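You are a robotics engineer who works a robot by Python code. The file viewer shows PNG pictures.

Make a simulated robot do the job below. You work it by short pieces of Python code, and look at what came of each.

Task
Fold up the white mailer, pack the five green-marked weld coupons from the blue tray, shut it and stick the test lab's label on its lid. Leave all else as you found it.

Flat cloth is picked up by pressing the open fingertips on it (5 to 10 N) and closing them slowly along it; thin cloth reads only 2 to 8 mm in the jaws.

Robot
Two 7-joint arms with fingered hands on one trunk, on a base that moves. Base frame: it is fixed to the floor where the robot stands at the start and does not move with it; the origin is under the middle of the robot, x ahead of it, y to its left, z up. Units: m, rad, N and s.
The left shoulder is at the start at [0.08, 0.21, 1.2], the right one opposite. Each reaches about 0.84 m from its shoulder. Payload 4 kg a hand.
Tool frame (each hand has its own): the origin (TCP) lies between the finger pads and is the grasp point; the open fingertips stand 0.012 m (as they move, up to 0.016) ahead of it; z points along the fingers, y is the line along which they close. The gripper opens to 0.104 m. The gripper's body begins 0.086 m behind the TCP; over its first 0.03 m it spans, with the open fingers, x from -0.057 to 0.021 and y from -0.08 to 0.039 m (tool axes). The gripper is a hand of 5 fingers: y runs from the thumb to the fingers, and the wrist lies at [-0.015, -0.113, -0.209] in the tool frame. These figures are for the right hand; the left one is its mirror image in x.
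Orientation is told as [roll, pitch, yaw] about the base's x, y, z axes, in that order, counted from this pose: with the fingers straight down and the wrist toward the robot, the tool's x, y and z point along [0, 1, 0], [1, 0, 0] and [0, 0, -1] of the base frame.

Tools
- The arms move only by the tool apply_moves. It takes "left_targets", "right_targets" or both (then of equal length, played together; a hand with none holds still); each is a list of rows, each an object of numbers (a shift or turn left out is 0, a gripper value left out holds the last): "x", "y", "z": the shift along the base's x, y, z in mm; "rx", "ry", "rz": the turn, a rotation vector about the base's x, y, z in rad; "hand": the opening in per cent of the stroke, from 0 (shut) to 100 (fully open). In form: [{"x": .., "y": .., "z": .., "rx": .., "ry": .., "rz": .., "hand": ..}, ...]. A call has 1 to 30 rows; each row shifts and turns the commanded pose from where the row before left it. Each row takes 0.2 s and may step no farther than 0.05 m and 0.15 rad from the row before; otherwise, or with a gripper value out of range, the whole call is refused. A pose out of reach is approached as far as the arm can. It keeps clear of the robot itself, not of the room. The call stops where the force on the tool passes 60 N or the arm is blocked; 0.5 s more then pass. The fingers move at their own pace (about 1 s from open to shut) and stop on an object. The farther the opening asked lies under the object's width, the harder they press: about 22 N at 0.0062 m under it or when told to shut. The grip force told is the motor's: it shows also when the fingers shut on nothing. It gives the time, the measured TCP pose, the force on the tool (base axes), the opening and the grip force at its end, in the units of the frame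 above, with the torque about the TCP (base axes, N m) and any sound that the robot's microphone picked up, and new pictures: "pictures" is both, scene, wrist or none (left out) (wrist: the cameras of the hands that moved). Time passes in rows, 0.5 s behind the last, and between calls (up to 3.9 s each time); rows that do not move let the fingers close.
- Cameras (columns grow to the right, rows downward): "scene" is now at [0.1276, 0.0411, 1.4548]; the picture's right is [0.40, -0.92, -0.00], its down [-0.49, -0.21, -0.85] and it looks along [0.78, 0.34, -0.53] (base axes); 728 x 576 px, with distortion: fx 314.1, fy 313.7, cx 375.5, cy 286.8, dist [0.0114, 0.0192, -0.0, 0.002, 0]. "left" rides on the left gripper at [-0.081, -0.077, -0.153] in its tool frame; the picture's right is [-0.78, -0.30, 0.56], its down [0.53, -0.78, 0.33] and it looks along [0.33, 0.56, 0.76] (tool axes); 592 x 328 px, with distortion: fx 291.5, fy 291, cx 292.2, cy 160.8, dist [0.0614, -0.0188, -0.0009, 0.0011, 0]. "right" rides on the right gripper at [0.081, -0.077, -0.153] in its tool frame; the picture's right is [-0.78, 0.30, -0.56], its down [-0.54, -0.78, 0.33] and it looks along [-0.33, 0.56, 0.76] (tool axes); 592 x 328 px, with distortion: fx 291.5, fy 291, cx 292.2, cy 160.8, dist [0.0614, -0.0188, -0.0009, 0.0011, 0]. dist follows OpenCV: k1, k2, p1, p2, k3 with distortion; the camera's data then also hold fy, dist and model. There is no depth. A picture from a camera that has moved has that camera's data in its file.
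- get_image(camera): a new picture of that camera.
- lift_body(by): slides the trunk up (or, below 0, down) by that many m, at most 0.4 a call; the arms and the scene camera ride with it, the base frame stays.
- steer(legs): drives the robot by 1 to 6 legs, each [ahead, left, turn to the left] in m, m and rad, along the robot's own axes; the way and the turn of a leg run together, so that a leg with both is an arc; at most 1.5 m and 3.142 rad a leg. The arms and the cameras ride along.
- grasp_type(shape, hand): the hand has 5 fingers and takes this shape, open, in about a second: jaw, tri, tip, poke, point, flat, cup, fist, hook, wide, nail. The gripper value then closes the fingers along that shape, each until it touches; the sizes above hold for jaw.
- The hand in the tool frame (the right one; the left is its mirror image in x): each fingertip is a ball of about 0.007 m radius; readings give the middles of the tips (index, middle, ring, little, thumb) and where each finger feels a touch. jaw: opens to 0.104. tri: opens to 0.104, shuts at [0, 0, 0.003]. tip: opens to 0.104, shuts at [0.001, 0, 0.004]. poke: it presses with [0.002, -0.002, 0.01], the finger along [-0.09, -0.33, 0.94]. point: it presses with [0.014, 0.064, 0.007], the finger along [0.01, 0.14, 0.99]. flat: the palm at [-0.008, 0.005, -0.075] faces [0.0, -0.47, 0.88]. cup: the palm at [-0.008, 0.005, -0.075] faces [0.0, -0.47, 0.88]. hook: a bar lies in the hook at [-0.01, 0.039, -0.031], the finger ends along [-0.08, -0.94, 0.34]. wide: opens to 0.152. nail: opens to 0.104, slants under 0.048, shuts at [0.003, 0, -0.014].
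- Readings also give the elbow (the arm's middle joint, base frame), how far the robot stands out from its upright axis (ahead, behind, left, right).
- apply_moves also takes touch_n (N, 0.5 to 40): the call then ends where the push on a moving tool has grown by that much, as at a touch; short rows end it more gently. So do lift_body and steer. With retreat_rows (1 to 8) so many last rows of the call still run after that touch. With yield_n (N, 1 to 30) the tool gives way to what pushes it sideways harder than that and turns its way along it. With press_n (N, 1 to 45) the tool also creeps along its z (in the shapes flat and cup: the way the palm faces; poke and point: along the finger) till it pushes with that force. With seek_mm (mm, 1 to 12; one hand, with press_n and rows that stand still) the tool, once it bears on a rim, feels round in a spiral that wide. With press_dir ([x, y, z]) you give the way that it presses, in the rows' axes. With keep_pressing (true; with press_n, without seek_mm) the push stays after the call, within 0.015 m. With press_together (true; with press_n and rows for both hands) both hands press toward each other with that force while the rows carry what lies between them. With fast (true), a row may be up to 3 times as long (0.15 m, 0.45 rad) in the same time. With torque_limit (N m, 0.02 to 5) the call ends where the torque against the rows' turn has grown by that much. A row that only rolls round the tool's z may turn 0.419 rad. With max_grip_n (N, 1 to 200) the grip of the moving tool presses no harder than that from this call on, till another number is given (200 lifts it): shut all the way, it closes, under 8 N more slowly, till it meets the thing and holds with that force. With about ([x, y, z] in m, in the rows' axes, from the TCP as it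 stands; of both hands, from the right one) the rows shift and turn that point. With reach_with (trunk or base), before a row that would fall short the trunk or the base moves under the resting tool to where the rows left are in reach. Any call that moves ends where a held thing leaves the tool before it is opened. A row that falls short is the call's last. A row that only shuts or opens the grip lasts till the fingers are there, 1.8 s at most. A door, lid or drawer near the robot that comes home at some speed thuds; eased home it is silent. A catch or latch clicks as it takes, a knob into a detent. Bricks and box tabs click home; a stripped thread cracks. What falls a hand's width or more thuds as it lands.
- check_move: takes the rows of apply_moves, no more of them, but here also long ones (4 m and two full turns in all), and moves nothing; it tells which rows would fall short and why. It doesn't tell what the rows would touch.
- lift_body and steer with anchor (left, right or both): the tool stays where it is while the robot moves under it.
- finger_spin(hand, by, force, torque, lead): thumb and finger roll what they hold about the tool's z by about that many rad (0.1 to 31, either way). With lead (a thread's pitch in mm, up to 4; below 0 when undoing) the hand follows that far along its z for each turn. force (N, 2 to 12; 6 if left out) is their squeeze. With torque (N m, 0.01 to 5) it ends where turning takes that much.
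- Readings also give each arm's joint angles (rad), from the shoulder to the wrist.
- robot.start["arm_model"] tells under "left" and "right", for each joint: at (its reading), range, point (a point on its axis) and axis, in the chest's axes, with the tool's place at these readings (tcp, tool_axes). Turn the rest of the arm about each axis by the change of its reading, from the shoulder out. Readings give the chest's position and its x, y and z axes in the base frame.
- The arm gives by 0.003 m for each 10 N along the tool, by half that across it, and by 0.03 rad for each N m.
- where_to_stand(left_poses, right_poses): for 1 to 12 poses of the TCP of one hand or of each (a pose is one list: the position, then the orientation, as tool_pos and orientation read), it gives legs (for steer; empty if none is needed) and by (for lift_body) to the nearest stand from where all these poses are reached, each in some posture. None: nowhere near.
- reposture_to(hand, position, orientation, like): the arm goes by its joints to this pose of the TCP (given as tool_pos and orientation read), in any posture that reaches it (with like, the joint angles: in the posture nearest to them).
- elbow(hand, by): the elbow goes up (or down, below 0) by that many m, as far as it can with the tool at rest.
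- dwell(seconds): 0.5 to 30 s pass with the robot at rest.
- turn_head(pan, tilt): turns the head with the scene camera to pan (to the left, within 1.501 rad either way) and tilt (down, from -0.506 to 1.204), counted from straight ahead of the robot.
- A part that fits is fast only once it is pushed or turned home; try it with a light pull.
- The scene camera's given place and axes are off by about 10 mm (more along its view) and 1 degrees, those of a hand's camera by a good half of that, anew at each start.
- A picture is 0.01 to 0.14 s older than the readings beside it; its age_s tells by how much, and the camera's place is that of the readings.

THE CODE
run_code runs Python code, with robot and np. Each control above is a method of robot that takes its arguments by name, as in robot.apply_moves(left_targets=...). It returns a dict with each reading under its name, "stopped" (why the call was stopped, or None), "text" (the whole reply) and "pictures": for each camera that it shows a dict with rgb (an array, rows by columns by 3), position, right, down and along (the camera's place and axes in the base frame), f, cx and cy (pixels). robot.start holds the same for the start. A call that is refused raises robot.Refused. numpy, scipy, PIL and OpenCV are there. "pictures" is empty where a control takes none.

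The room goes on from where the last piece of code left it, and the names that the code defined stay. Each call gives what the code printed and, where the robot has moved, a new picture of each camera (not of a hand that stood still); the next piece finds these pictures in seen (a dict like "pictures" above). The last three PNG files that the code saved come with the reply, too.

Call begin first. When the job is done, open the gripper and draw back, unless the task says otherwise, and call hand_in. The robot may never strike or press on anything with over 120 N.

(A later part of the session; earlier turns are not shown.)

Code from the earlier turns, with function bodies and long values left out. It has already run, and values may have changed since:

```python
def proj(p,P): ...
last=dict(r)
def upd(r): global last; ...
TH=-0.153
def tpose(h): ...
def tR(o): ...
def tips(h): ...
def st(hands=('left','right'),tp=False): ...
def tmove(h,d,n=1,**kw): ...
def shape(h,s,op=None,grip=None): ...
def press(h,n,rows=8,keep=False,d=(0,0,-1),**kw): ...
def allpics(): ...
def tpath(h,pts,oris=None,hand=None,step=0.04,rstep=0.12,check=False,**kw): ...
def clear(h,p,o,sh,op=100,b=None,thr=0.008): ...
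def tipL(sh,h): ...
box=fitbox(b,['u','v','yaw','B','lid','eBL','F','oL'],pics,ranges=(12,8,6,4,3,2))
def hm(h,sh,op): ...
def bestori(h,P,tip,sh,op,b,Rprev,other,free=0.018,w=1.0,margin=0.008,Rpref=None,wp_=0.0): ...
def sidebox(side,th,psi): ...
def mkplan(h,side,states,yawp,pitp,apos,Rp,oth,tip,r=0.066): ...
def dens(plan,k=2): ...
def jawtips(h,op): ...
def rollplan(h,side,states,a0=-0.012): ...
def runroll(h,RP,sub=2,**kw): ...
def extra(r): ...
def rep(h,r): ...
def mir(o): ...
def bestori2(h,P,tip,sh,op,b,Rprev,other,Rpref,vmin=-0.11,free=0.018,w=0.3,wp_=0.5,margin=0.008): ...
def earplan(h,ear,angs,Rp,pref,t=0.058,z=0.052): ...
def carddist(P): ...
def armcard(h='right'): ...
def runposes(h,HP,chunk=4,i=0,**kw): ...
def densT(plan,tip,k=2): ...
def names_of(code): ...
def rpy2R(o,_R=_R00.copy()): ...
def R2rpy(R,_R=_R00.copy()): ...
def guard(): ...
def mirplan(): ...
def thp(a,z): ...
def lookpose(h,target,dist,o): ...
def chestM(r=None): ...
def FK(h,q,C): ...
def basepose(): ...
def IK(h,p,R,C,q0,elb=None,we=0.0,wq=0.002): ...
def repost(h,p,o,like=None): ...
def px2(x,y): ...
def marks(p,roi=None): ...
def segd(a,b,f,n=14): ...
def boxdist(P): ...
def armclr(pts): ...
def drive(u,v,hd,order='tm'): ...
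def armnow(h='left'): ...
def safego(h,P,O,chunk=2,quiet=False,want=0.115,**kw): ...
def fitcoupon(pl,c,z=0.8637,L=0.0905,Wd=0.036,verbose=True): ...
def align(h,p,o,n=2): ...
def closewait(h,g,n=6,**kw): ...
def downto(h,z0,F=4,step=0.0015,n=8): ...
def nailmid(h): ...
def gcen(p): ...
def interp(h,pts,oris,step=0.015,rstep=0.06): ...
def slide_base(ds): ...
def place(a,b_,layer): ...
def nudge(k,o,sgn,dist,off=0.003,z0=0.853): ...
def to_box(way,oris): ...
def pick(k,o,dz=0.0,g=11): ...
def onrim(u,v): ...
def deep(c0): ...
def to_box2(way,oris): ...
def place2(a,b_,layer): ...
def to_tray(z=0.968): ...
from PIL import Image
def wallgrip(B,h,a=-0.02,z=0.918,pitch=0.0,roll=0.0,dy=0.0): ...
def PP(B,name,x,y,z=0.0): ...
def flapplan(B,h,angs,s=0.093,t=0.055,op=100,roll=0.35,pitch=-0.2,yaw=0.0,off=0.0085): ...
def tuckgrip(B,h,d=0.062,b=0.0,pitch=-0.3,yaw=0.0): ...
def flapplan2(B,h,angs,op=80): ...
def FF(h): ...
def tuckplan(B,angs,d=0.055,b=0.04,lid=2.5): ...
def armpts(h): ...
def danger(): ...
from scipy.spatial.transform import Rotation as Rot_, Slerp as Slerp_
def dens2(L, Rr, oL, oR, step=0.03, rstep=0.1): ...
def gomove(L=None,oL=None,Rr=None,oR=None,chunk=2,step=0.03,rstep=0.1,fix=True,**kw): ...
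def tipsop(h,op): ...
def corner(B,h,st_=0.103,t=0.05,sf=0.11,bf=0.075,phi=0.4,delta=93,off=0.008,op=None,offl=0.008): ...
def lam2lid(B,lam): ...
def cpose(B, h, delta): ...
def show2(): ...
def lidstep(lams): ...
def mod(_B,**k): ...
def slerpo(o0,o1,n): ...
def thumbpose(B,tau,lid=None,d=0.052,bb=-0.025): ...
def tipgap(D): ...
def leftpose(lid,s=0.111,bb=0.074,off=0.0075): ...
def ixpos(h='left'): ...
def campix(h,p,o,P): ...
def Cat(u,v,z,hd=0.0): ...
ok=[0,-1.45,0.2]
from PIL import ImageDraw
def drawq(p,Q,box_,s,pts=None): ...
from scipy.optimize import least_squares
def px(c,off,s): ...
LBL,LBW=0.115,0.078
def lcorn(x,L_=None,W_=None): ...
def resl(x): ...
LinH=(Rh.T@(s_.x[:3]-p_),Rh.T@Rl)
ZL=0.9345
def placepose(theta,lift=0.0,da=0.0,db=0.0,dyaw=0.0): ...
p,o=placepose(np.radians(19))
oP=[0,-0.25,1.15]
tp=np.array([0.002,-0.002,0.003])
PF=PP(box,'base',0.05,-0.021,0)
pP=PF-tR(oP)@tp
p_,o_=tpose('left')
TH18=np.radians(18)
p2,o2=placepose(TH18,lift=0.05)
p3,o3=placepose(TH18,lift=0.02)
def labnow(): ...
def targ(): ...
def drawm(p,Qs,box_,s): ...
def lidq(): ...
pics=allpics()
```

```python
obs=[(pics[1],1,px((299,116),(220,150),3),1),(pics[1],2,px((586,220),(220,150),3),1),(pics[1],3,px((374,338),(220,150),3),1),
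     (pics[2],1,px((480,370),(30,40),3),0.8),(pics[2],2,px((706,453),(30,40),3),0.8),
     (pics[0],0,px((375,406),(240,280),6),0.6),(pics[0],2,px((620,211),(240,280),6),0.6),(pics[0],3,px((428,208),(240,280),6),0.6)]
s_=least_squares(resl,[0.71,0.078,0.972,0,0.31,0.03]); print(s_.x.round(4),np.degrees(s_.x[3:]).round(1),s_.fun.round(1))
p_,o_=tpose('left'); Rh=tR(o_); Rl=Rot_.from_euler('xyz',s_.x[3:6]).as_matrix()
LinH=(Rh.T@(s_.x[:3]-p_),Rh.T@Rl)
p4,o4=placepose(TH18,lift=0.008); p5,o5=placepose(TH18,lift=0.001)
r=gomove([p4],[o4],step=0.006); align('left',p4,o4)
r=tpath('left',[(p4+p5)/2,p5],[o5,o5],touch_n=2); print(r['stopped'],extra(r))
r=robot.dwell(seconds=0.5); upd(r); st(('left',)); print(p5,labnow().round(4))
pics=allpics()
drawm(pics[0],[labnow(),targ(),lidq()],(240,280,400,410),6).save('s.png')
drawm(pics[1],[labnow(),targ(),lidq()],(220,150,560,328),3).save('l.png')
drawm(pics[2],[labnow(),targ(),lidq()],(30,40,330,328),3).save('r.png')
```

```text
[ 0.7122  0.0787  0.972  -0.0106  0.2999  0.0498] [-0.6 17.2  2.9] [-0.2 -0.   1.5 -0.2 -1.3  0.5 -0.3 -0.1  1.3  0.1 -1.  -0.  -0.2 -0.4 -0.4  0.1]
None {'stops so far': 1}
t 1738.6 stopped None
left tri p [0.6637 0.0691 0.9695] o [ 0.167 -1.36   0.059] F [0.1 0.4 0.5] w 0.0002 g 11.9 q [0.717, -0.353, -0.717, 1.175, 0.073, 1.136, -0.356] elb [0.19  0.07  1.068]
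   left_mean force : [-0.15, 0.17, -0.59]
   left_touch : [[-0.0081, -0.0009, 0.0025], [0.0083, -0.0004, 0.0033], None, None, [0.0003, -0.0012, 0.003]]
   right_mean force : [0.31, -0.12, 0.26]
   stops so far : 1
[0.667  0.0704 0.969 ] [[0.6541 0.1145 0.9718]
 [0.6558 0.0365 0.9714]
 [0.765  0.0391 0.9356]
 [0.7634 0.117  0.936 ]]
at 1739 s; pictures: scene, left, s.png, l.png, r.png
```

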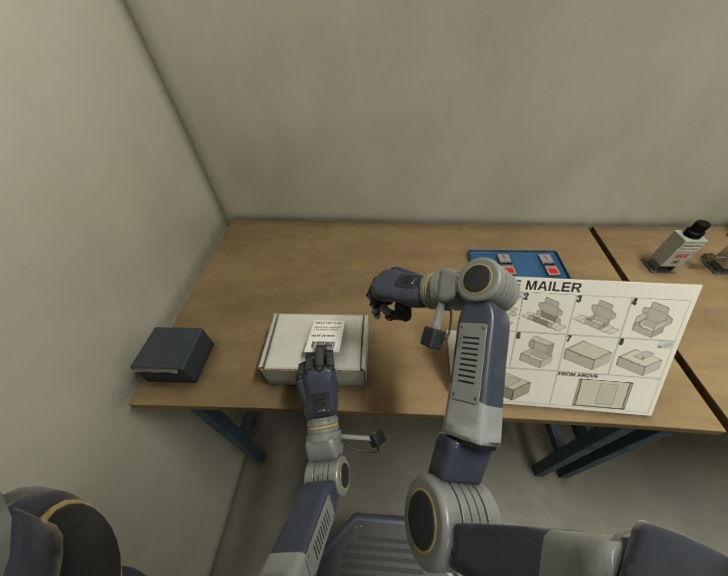

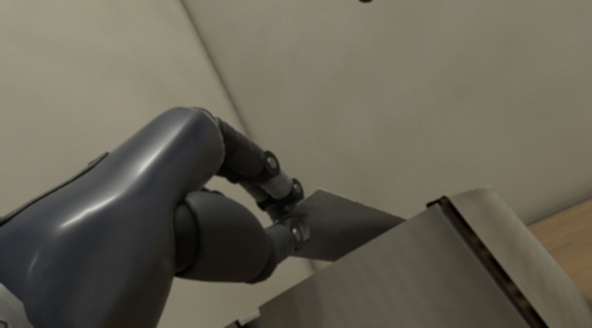

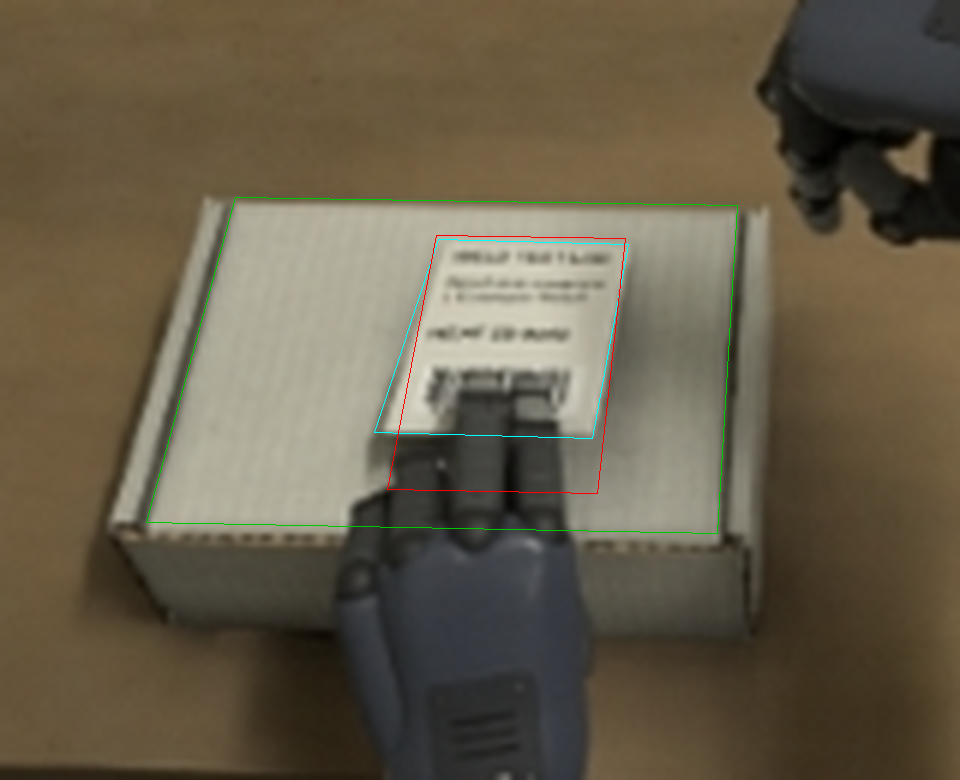

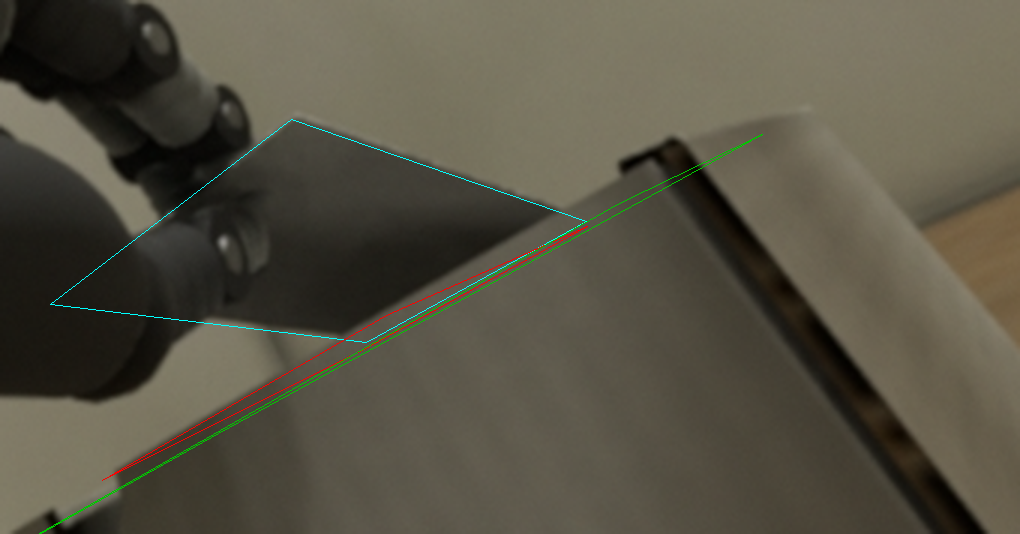

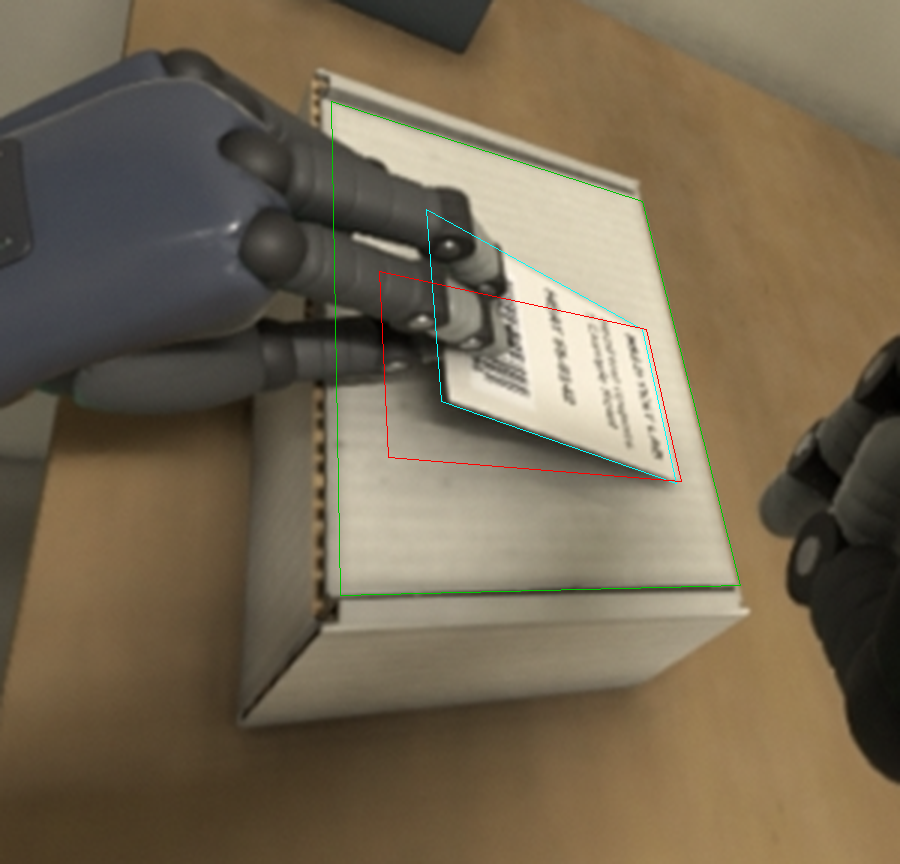

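```python
r=tmove('left',[0.002,0.001,-0.002],2); print(labnow().round(4),FF('left').round(1),extra(r))
oP=[0,-0.22,1.4]; tp=np.array(last['right_fingertips'][0]); print(tp)
PF=PP(box,'base',0.047,-0.021,0); PF[2]=ZL+0.0035+0.008
pP=PF-tR(oP)@tp; print(pP,clear('right',pP,oP,'poke',100,box,thr=0.02))
print(tpath('right',[pP+[0,-0.03,0.08],pP+[0,0,0.02],pP],[oP]*3,check=True)[:150])
r=gomove(Rr=[pP+[0,-0.04,0.085],pP+[0,0,0.02]],oR=[oP,oP],fix=False)
align('right',pP+[0,0,0.02],oP)
st(); print(danger(),armcard('right'))
pics=allpics()
drawm(pics[0],[labnow(),targ(),lidq()],(240,280,400,410),6).save('s.png')
```

```text
[[0.6606 0.1148 0.9685]
 [0.6623 0.0368 0.968 ]
 [0.7717 0.0395 0.9325]
 [0.7699 0.1174 0.9329]] [-0.2  0.2  0.3] {'stops so far': 1}
[0.002  0.0011 0.0031]
[0.7586 0.0774 0.9488] [('index', 'lid', 4)]
every row is in reach
right fingertips at the last pose, as now bent (base frame): [[0.762, -0.039, 0.946], [0.767, -0.056, 0.994], [0.781, -0.067, 1.
t 1745.2 stopped None
left tri p [0.669  0.0709 0.9657] o [ 0.167 -1.36   0.06 ] F [-0.2  0.2  0.1] w 0.0002 g 12.6 q [0.726, -0.34, -0.731, 1.162, 0.082, 1.14, -0.358] elb [0.191 0.072 1.065]
right poke p [0.7577 0.0783 0.9707] o [ 0.003 -0.225  1.395] F [0.2 0.9 0.2] w 0.0001 g 0.1 q [-0.714, 0.902, 0.766, 0.778, 0.272, -1.262, -1.363] elb [ 0.446 -0.129  1.148]
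   left_touch : [[-0.0086, -0.0011, 0.0021], [0.0102, 0.0002, 0.0037], None, None, [-0.0005, -0.0011, 0.003]]
   right joints allow a turn about the tool's z of : [2.443, -0.524]
   stops so far : 1
[] 0.149
at 1745 s; pictures: scene, right, left, s.png
```

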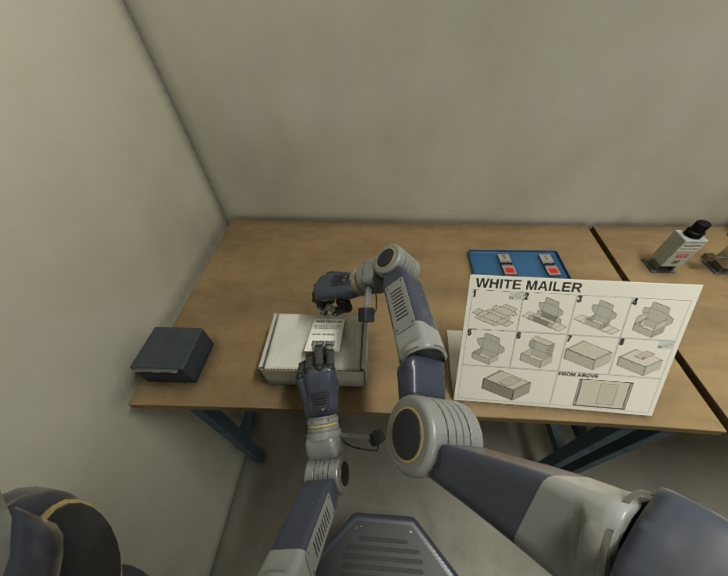

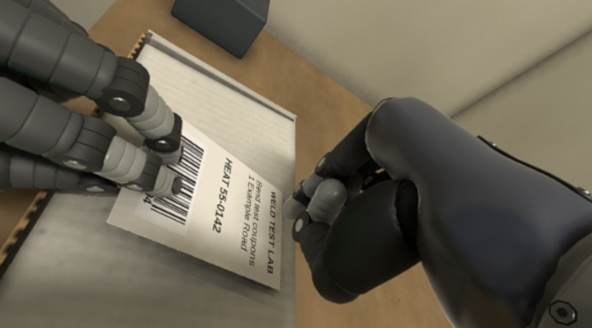

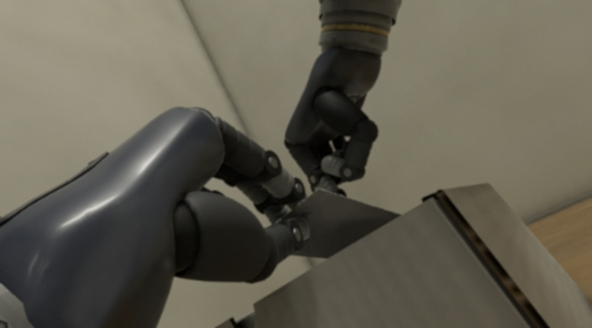

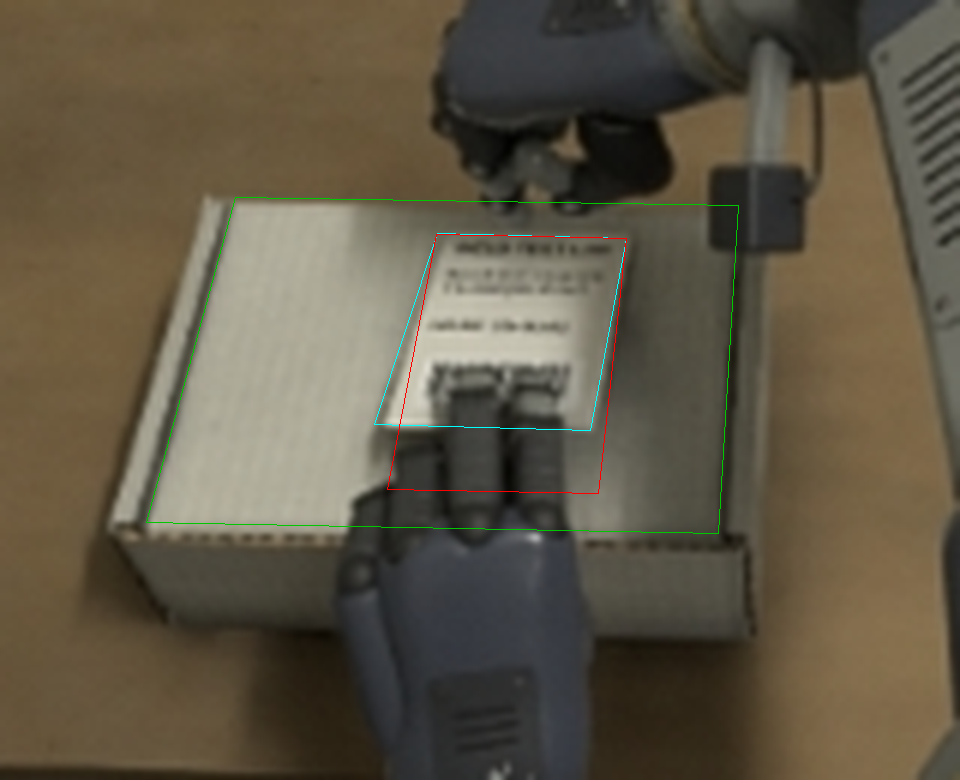

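```python
r=tmove('left',[-0.002,0,0],1); r=robot.dwell(seconds=0.5); upd(r); print(labnow().round(4),last.get('left_mean force'))
r=tmove('right',[0,0,-0.015],3)
for k in range(10):
    r=tmove('right',[0,0,-0.0012],1); r=robot.dwell(seconds=0.5); upd(r)
    print(k,ixpos('right'),last['right_mean force'],last['left_mean force'],last.get('right_touch'))
    if last['right_mean force'][2]>1.3: break
pics=allpics()
drawm(pics[0],[labnow(),targ(),lidq()],(240,280,400,410),6).save('s.png')
drawm(pics[2],[labnow(),targ(),lidq()],(0,20,400,328),3).save('r.png')
```

```text
[[0.6576 0.1161 0.9692]
 [0.6592 0.0381 0.9688]
 [0.7685 0.0405 0.9331]
 [0.767  0.1185 0.9335]] [-0.16, -0.11, 0.45]
0 [0.7569 0.0802 0.951 ] [-0.27, -0.08, 0.21] [-0.15, -0.03, 0.19] None
1 [0.7576 0.0797 0.9486] [-0.52, 0.04, -0.25] [-0.16, -0.08, -0.06] None
2 [0.7572 0.0803 0.949 ] [0.14, -0.19, 0.38] [0.31, -0.08, -0.27] None
3 [0.7568 0.0802 0.9476] [-0.16, -0.25, 0.2] [0.42, 0.41, 0.37] None
4 [0.7587 0.0813 0.9463] [0.23, 0.21, -0.13] [0.06, 0.0, -0.01] None
5 [0.7592 0.0802 0.9455] [0.1, -0.15, 0.94] [-0.4, 0.08, -0.21] [[0.0048, 0.0043, 0.0114], None, None, None, None]
6 [0.7574 0.079  0.9461] [1.12, -0.44, 3.16] [0.06, 0.11, 0.08] [[0.0042, 0.0043, 0.0114], None, None, None, None]
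at 1754 s; pictures: scene, right, s.png, r.png
```

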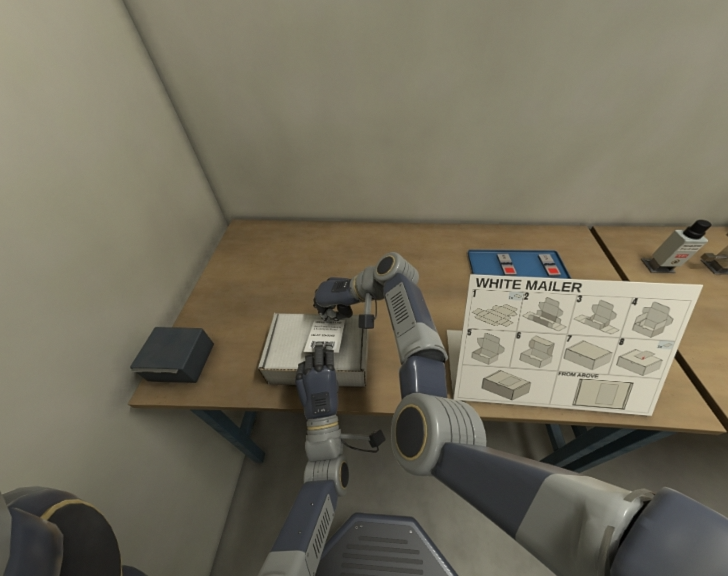

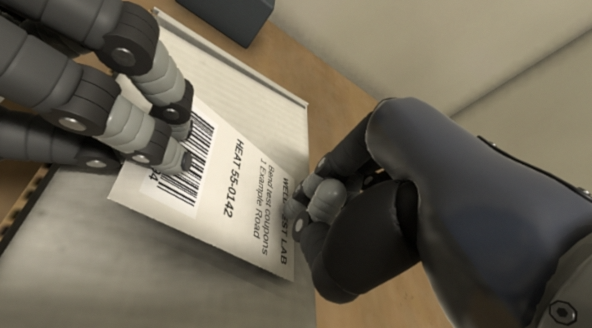

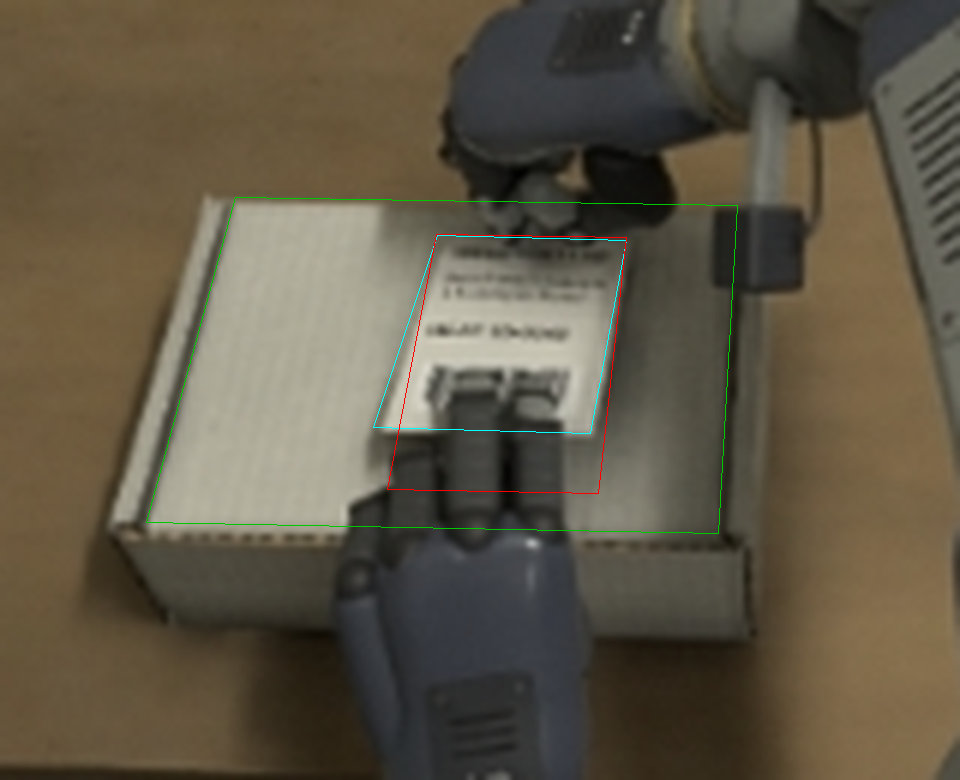

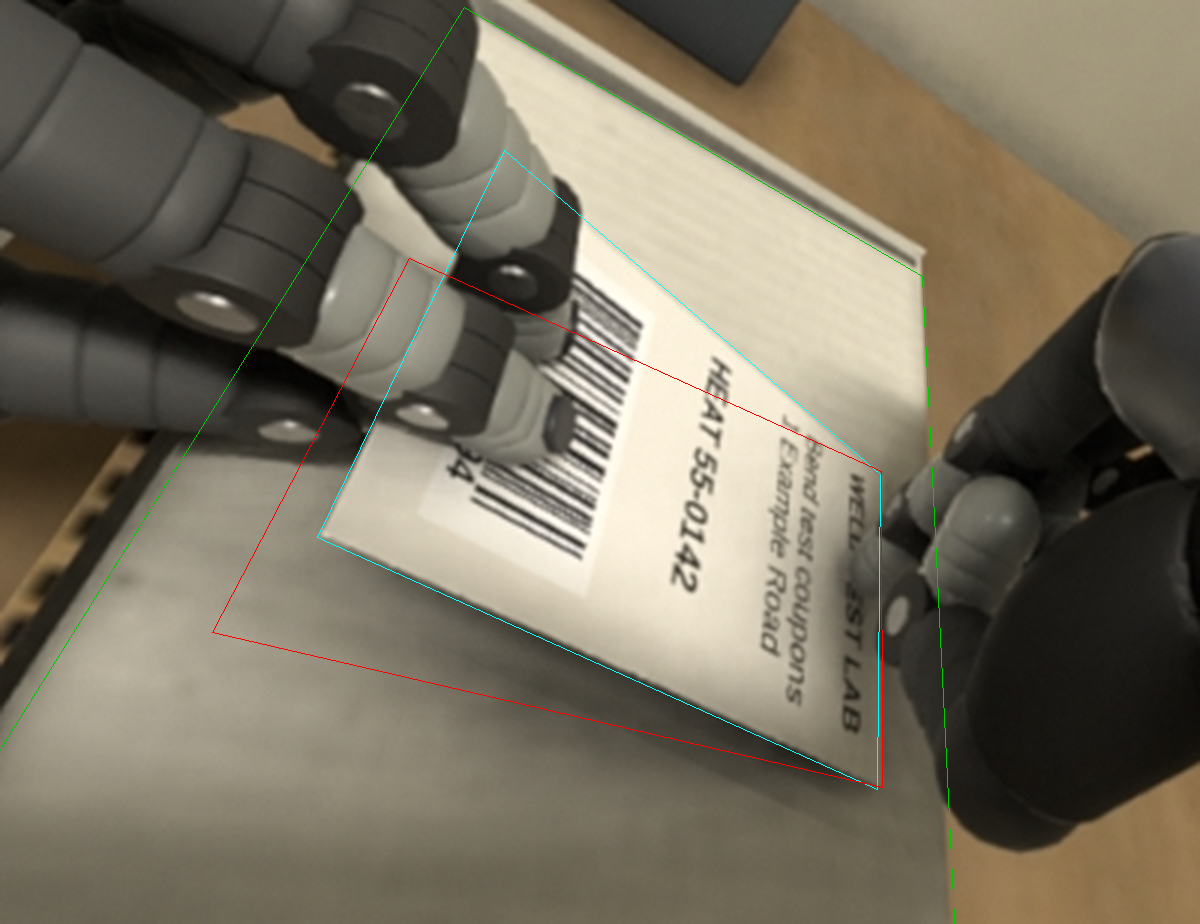

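```python
r=press('right',2.5,rows=5,keep=True); print(r['stopped'],last.get('right_mean force'),extra(r))
r=robot.apply_moves(left_targets=[{'hand':5,'z':1},{'hand':10,'z':2},{'hand':14,'z':1.5},{},{}]); upd(r); print(r['stopped'],FF('right').round(1),last.get('left_touch'),tips('left')[4].round(4))
for k in range(4):
    r=tmove('left',[-0.007,0,0.0],3); print(k,r['stopped'],FF('left').round(1),FF('right').round(1),ixpos('right'),last.get('left_touch'),{a:b_ for a,b_ in extra(r).items() if a!='stops so far'})
r=robot.dwell(seconds=1); upd(r); print(last['right_mean force'],extra(r))
pics=allpics()
drawm(pics[0],[targ(),targ(),lidq()],(240,280,400,410),6).save('s.png')
drawm(pics[2],[targ(),targ(),lidq()],(0,20,400,328),3).save('r.png')
```

```text
None [0.84, -0.06, 3.0] {'stops so far': 1}
None [0.6 0.7 2.6] [None, None, None, None, [0.0002, -0.0098, 0.0025]] [0.6661 0.0736 0.9534]
0 None [ 0.4 -0.6  0.3] [-0.3 -0.7  1.9] [0.7541 0.0713 0.9452] None {}
1 None [-1.   0.2 -0.4] [-0.2 -0.1  1.4] [0.7535 0.0756 0.9441] None {}
2 None [-0.  -0.5 -0.5] [ 0.7 -0.9  1.4] [0.755  0.0779 0.9441] None {}
3 None [-0.   0.1  0.9] [ 0.4 -1.   0.6] [0.7562 0.0842 0.9428] None {}
[0.13, 0.45, 2.4] {'stops so far': 1}
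at 1762 s; pictures: scene, right, left, s.png, r.png
```

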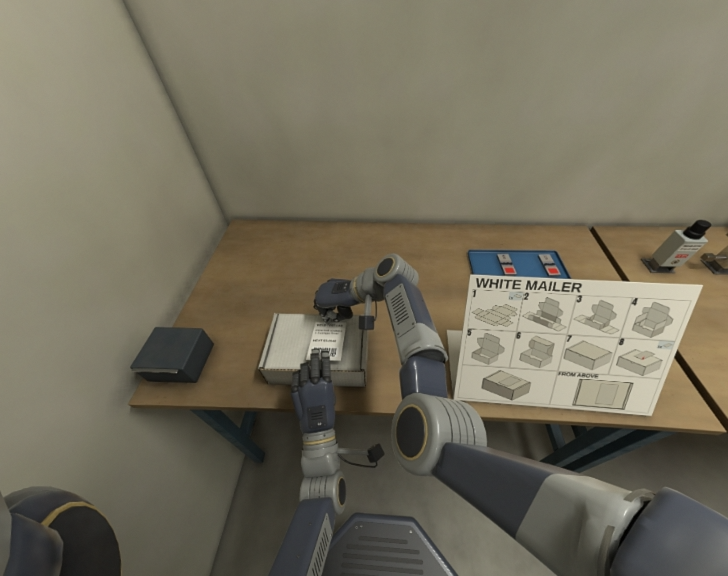

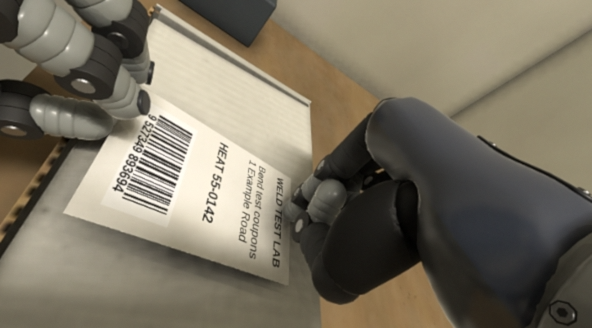

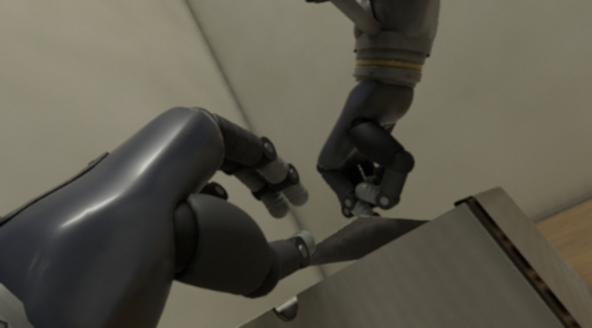

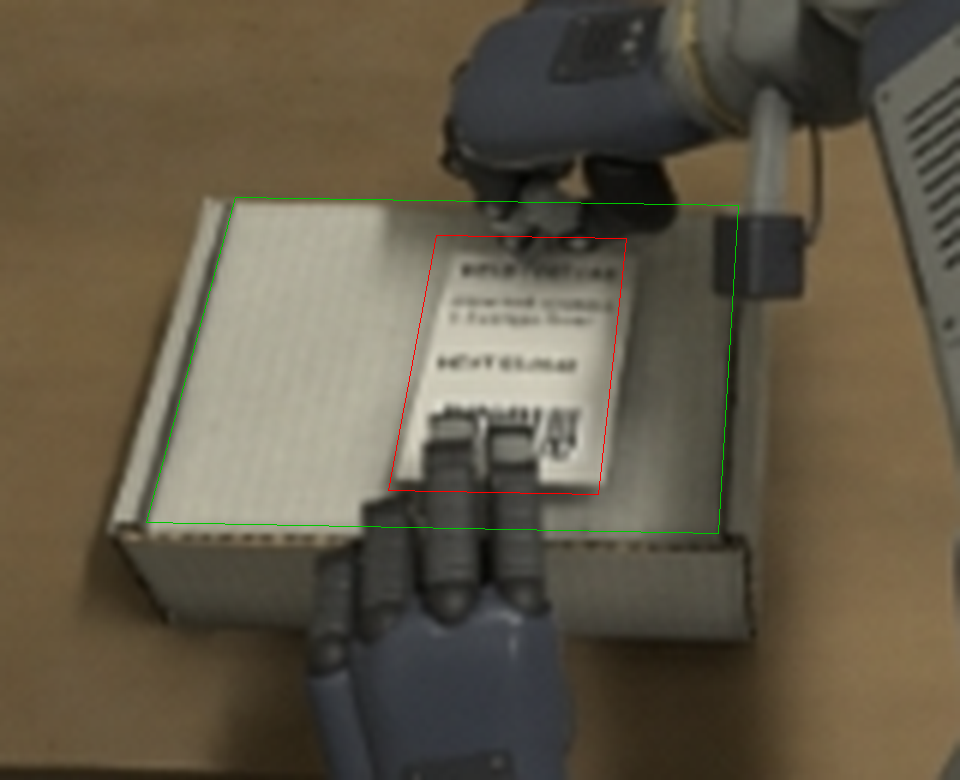

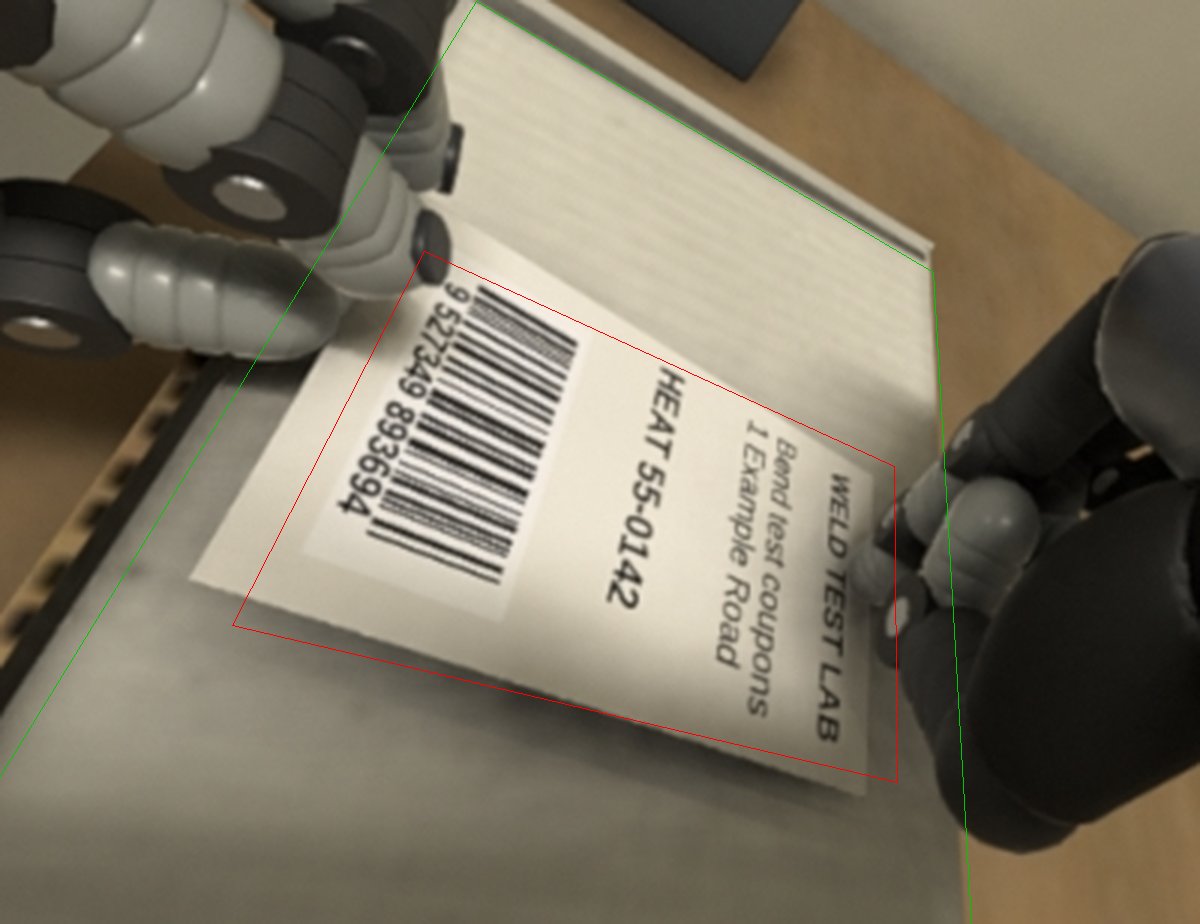

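```python
obs=[(pics[2],1,px((190,578),(0,20),3),1),(pics[2],2,px((865,795),(0,20),3),1),(pics[2],3,px((876,478),(0,20),3),1),
     (pics[0],0,px((392,483),(240,280),6),0.7),(pics[0],1,px((604,486),(240,280),6),0.7),(pics[0],2,px((634,255),(240,280),6),0.7)]
s_=least_squares(resl,[0.70,0.078,0.945,0,0.15,0.03]); print(s_.x.round(4),np.degrees(s_.x[3:]).round(1),s_.fun.round(1))
Qn=lcorn(s_.x); print(Qn.round(4)); print(targ().round(4)); print(tips('left').round(4),ixpos('right'),last.get('right_touch'))
drawm(pics[1],[Qn,targ(),lidq()],(220,150,560,328),3).save('l.png')
```

```text
[ 0.7046  0.0759  0.9401 -0.0096  0.1244 -0.0001] [-0.6  7.1 -0. ] [ 0.2  0.1  0.3  0.9 -0.6 -0.8 -1.1  0.1 -1.   0.7  0.  -0.1]
[[0.6475 0.1149 0.9468]
 [0.6476 0.0369 0.9476]
 [0.7617 0.0369 0.9333]
 [0.7616 0.1149 0.9326]]
[[0.6514 0.1156 0.9345]
 [0.6536 0.0376 0.9345]
 [0.7685 0.0408 0.9345]
 [0.7664 0.1188 0.9345]]
[[0.6495 0.0644 0.9835]
 [0.6455 0.0821 0.984 ]
 [0.5811 0.0831 0.9759]
 [0.5716 0.0935 0.977 ]
 [0.6399 0.0711 0.955 ]] [0.7554 0.0789 0.9425] [[0.0055, 0.0019, 0.0103], None, None, None, None]
at 1762 s; pictures: l.png
```

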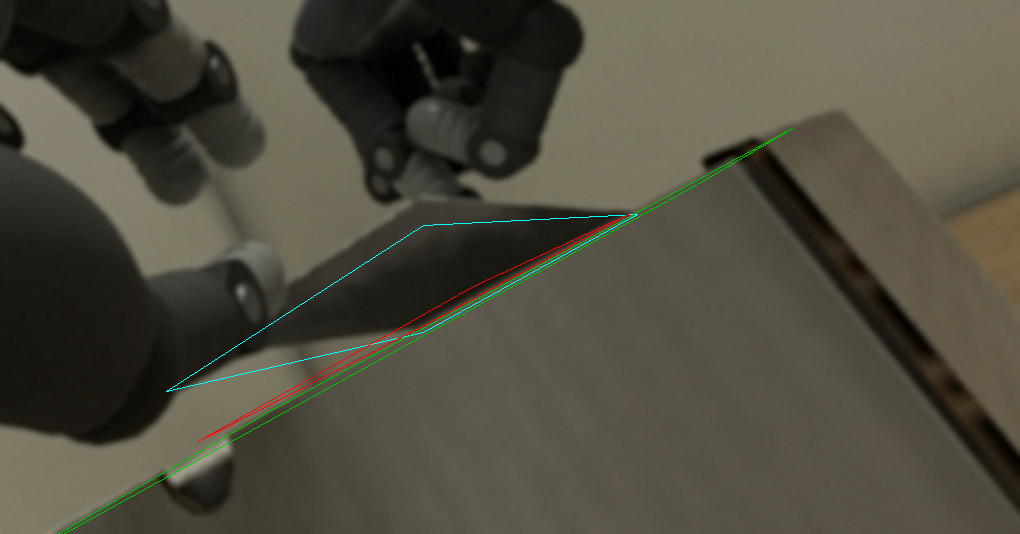

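```python
def tb_(d):
    c,s=np.cos(TH),np.sin(TH); return {'x':1000*float(c*d[0]-s*d[1]),'y':1000*float(s*d[0]+c*d[1]),'z':1000*float(d[2])}
rows=[tb_([0.00125,0.0005,0])]*4+[{}]*2
r=robot.apply_moves(left_targets=rows,right_targets=rows); upd(r)
print(r['stopped'],last.get('right_mean force'),last.get('left_mean force'),ixpos('right'),tips('left')[4].round(4),extra(r))
pics=allpics()
drawm(pics[1],[Qn,targ(),lidq()],(220,150,560,328),3).save('l.png')
drawm(pics[2],[Qn,targ(),lidq()],(0,20,400,328),3).save('r.png')
```

```text
None [-0.27, -0.59, 4.65] [-2.5, 0.29, 0.42] [0.7616 0.081  0.9414] [0.6452 0.0725 0.959 ] {'stops so far': 1}
at 1764 s; pictures: scene, right, left, l.png, r.png
```

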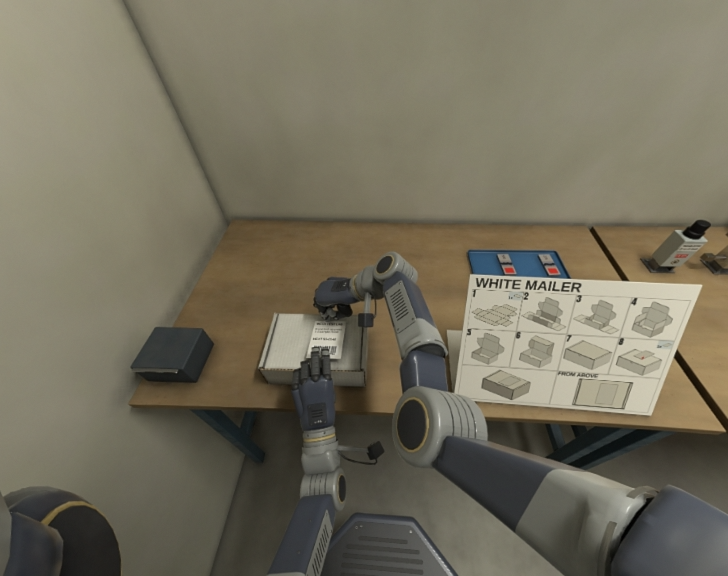

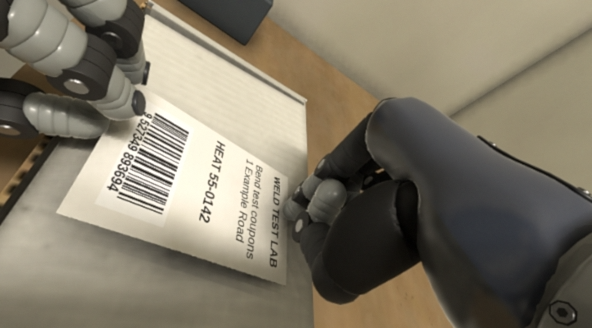

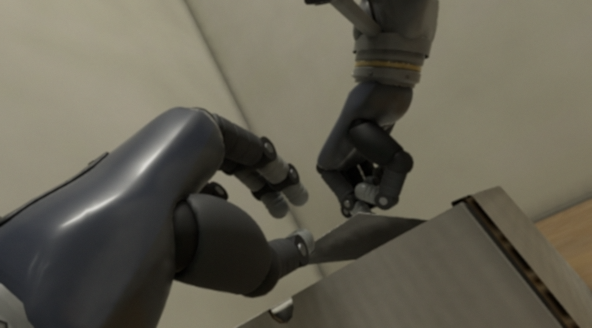

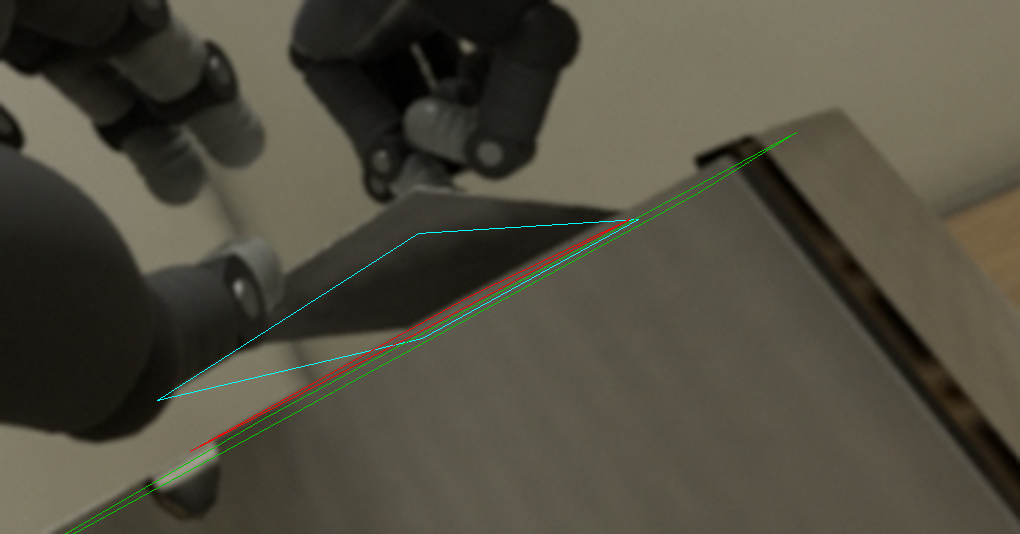

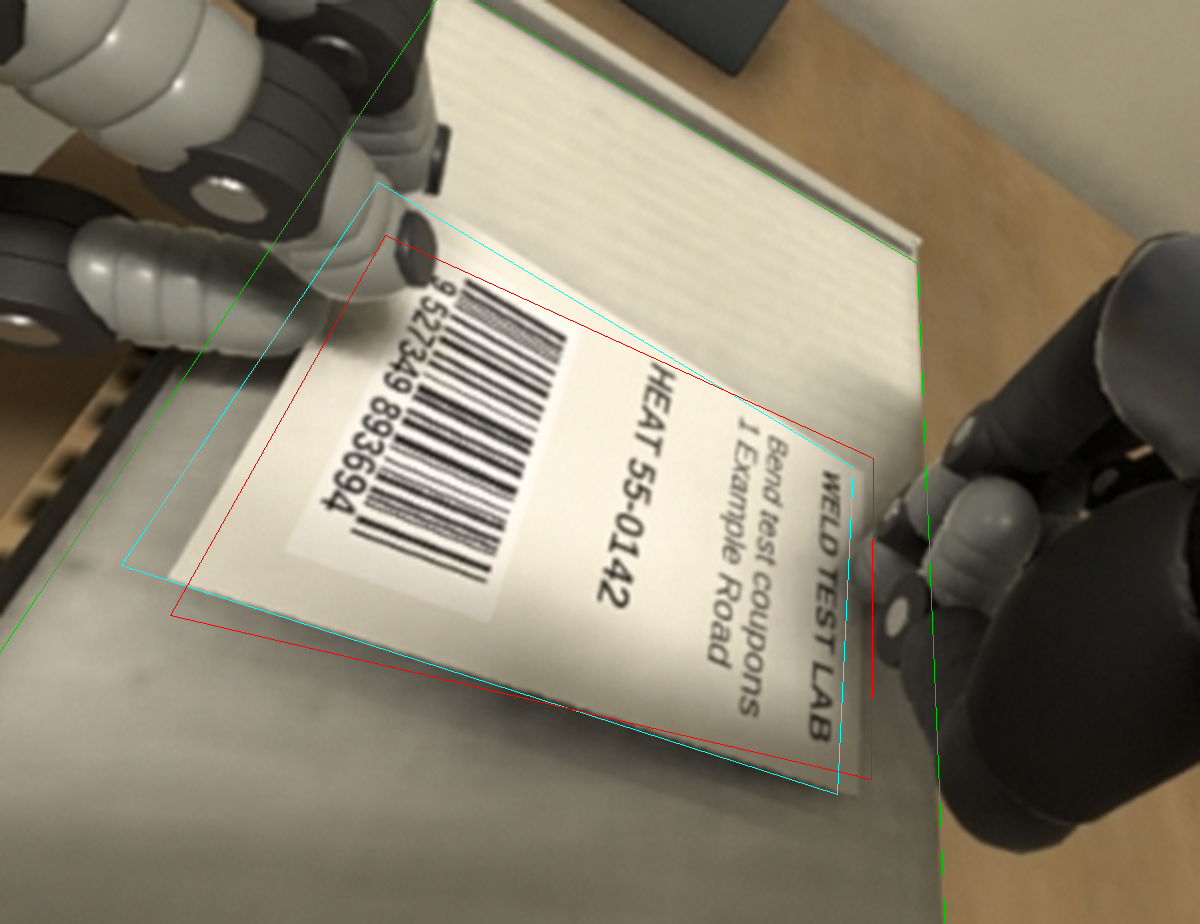

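```python
r=robot.apply_moves(left_targets=[tb_([-0.0015,0,0])]*4+[tb_([-0.004,0,0.001])]*4+[{}]*2); upd(r)
print(r['stopped'],last.get('right_mean force'),last.get('left_mean force'),ixpos('right'),tips('left')[4].round(4),extra(r))
pics=allpics()
drawm(pics[1],[targ(),targ(),lidq()],(220,150,560,328),3).save('l.png')
drawm(pics[2],[targ(),targ(),lidq()],(0,20,400,328),3).save('r.png')
drawm(pics[0],[targ(),targ(),lidq()],(240,280,400,410),6).save('s.png')
```

```text
None [0.6, 0.74, 4.11] [-0.07, -0.04, -0.11] [0.7615 0.0828 0.9426] [0.6198 0.0747 0.9612] {'stops so far': 1}
at 1766 s; pictures: scene, left, l.png, r.png, s.png
```

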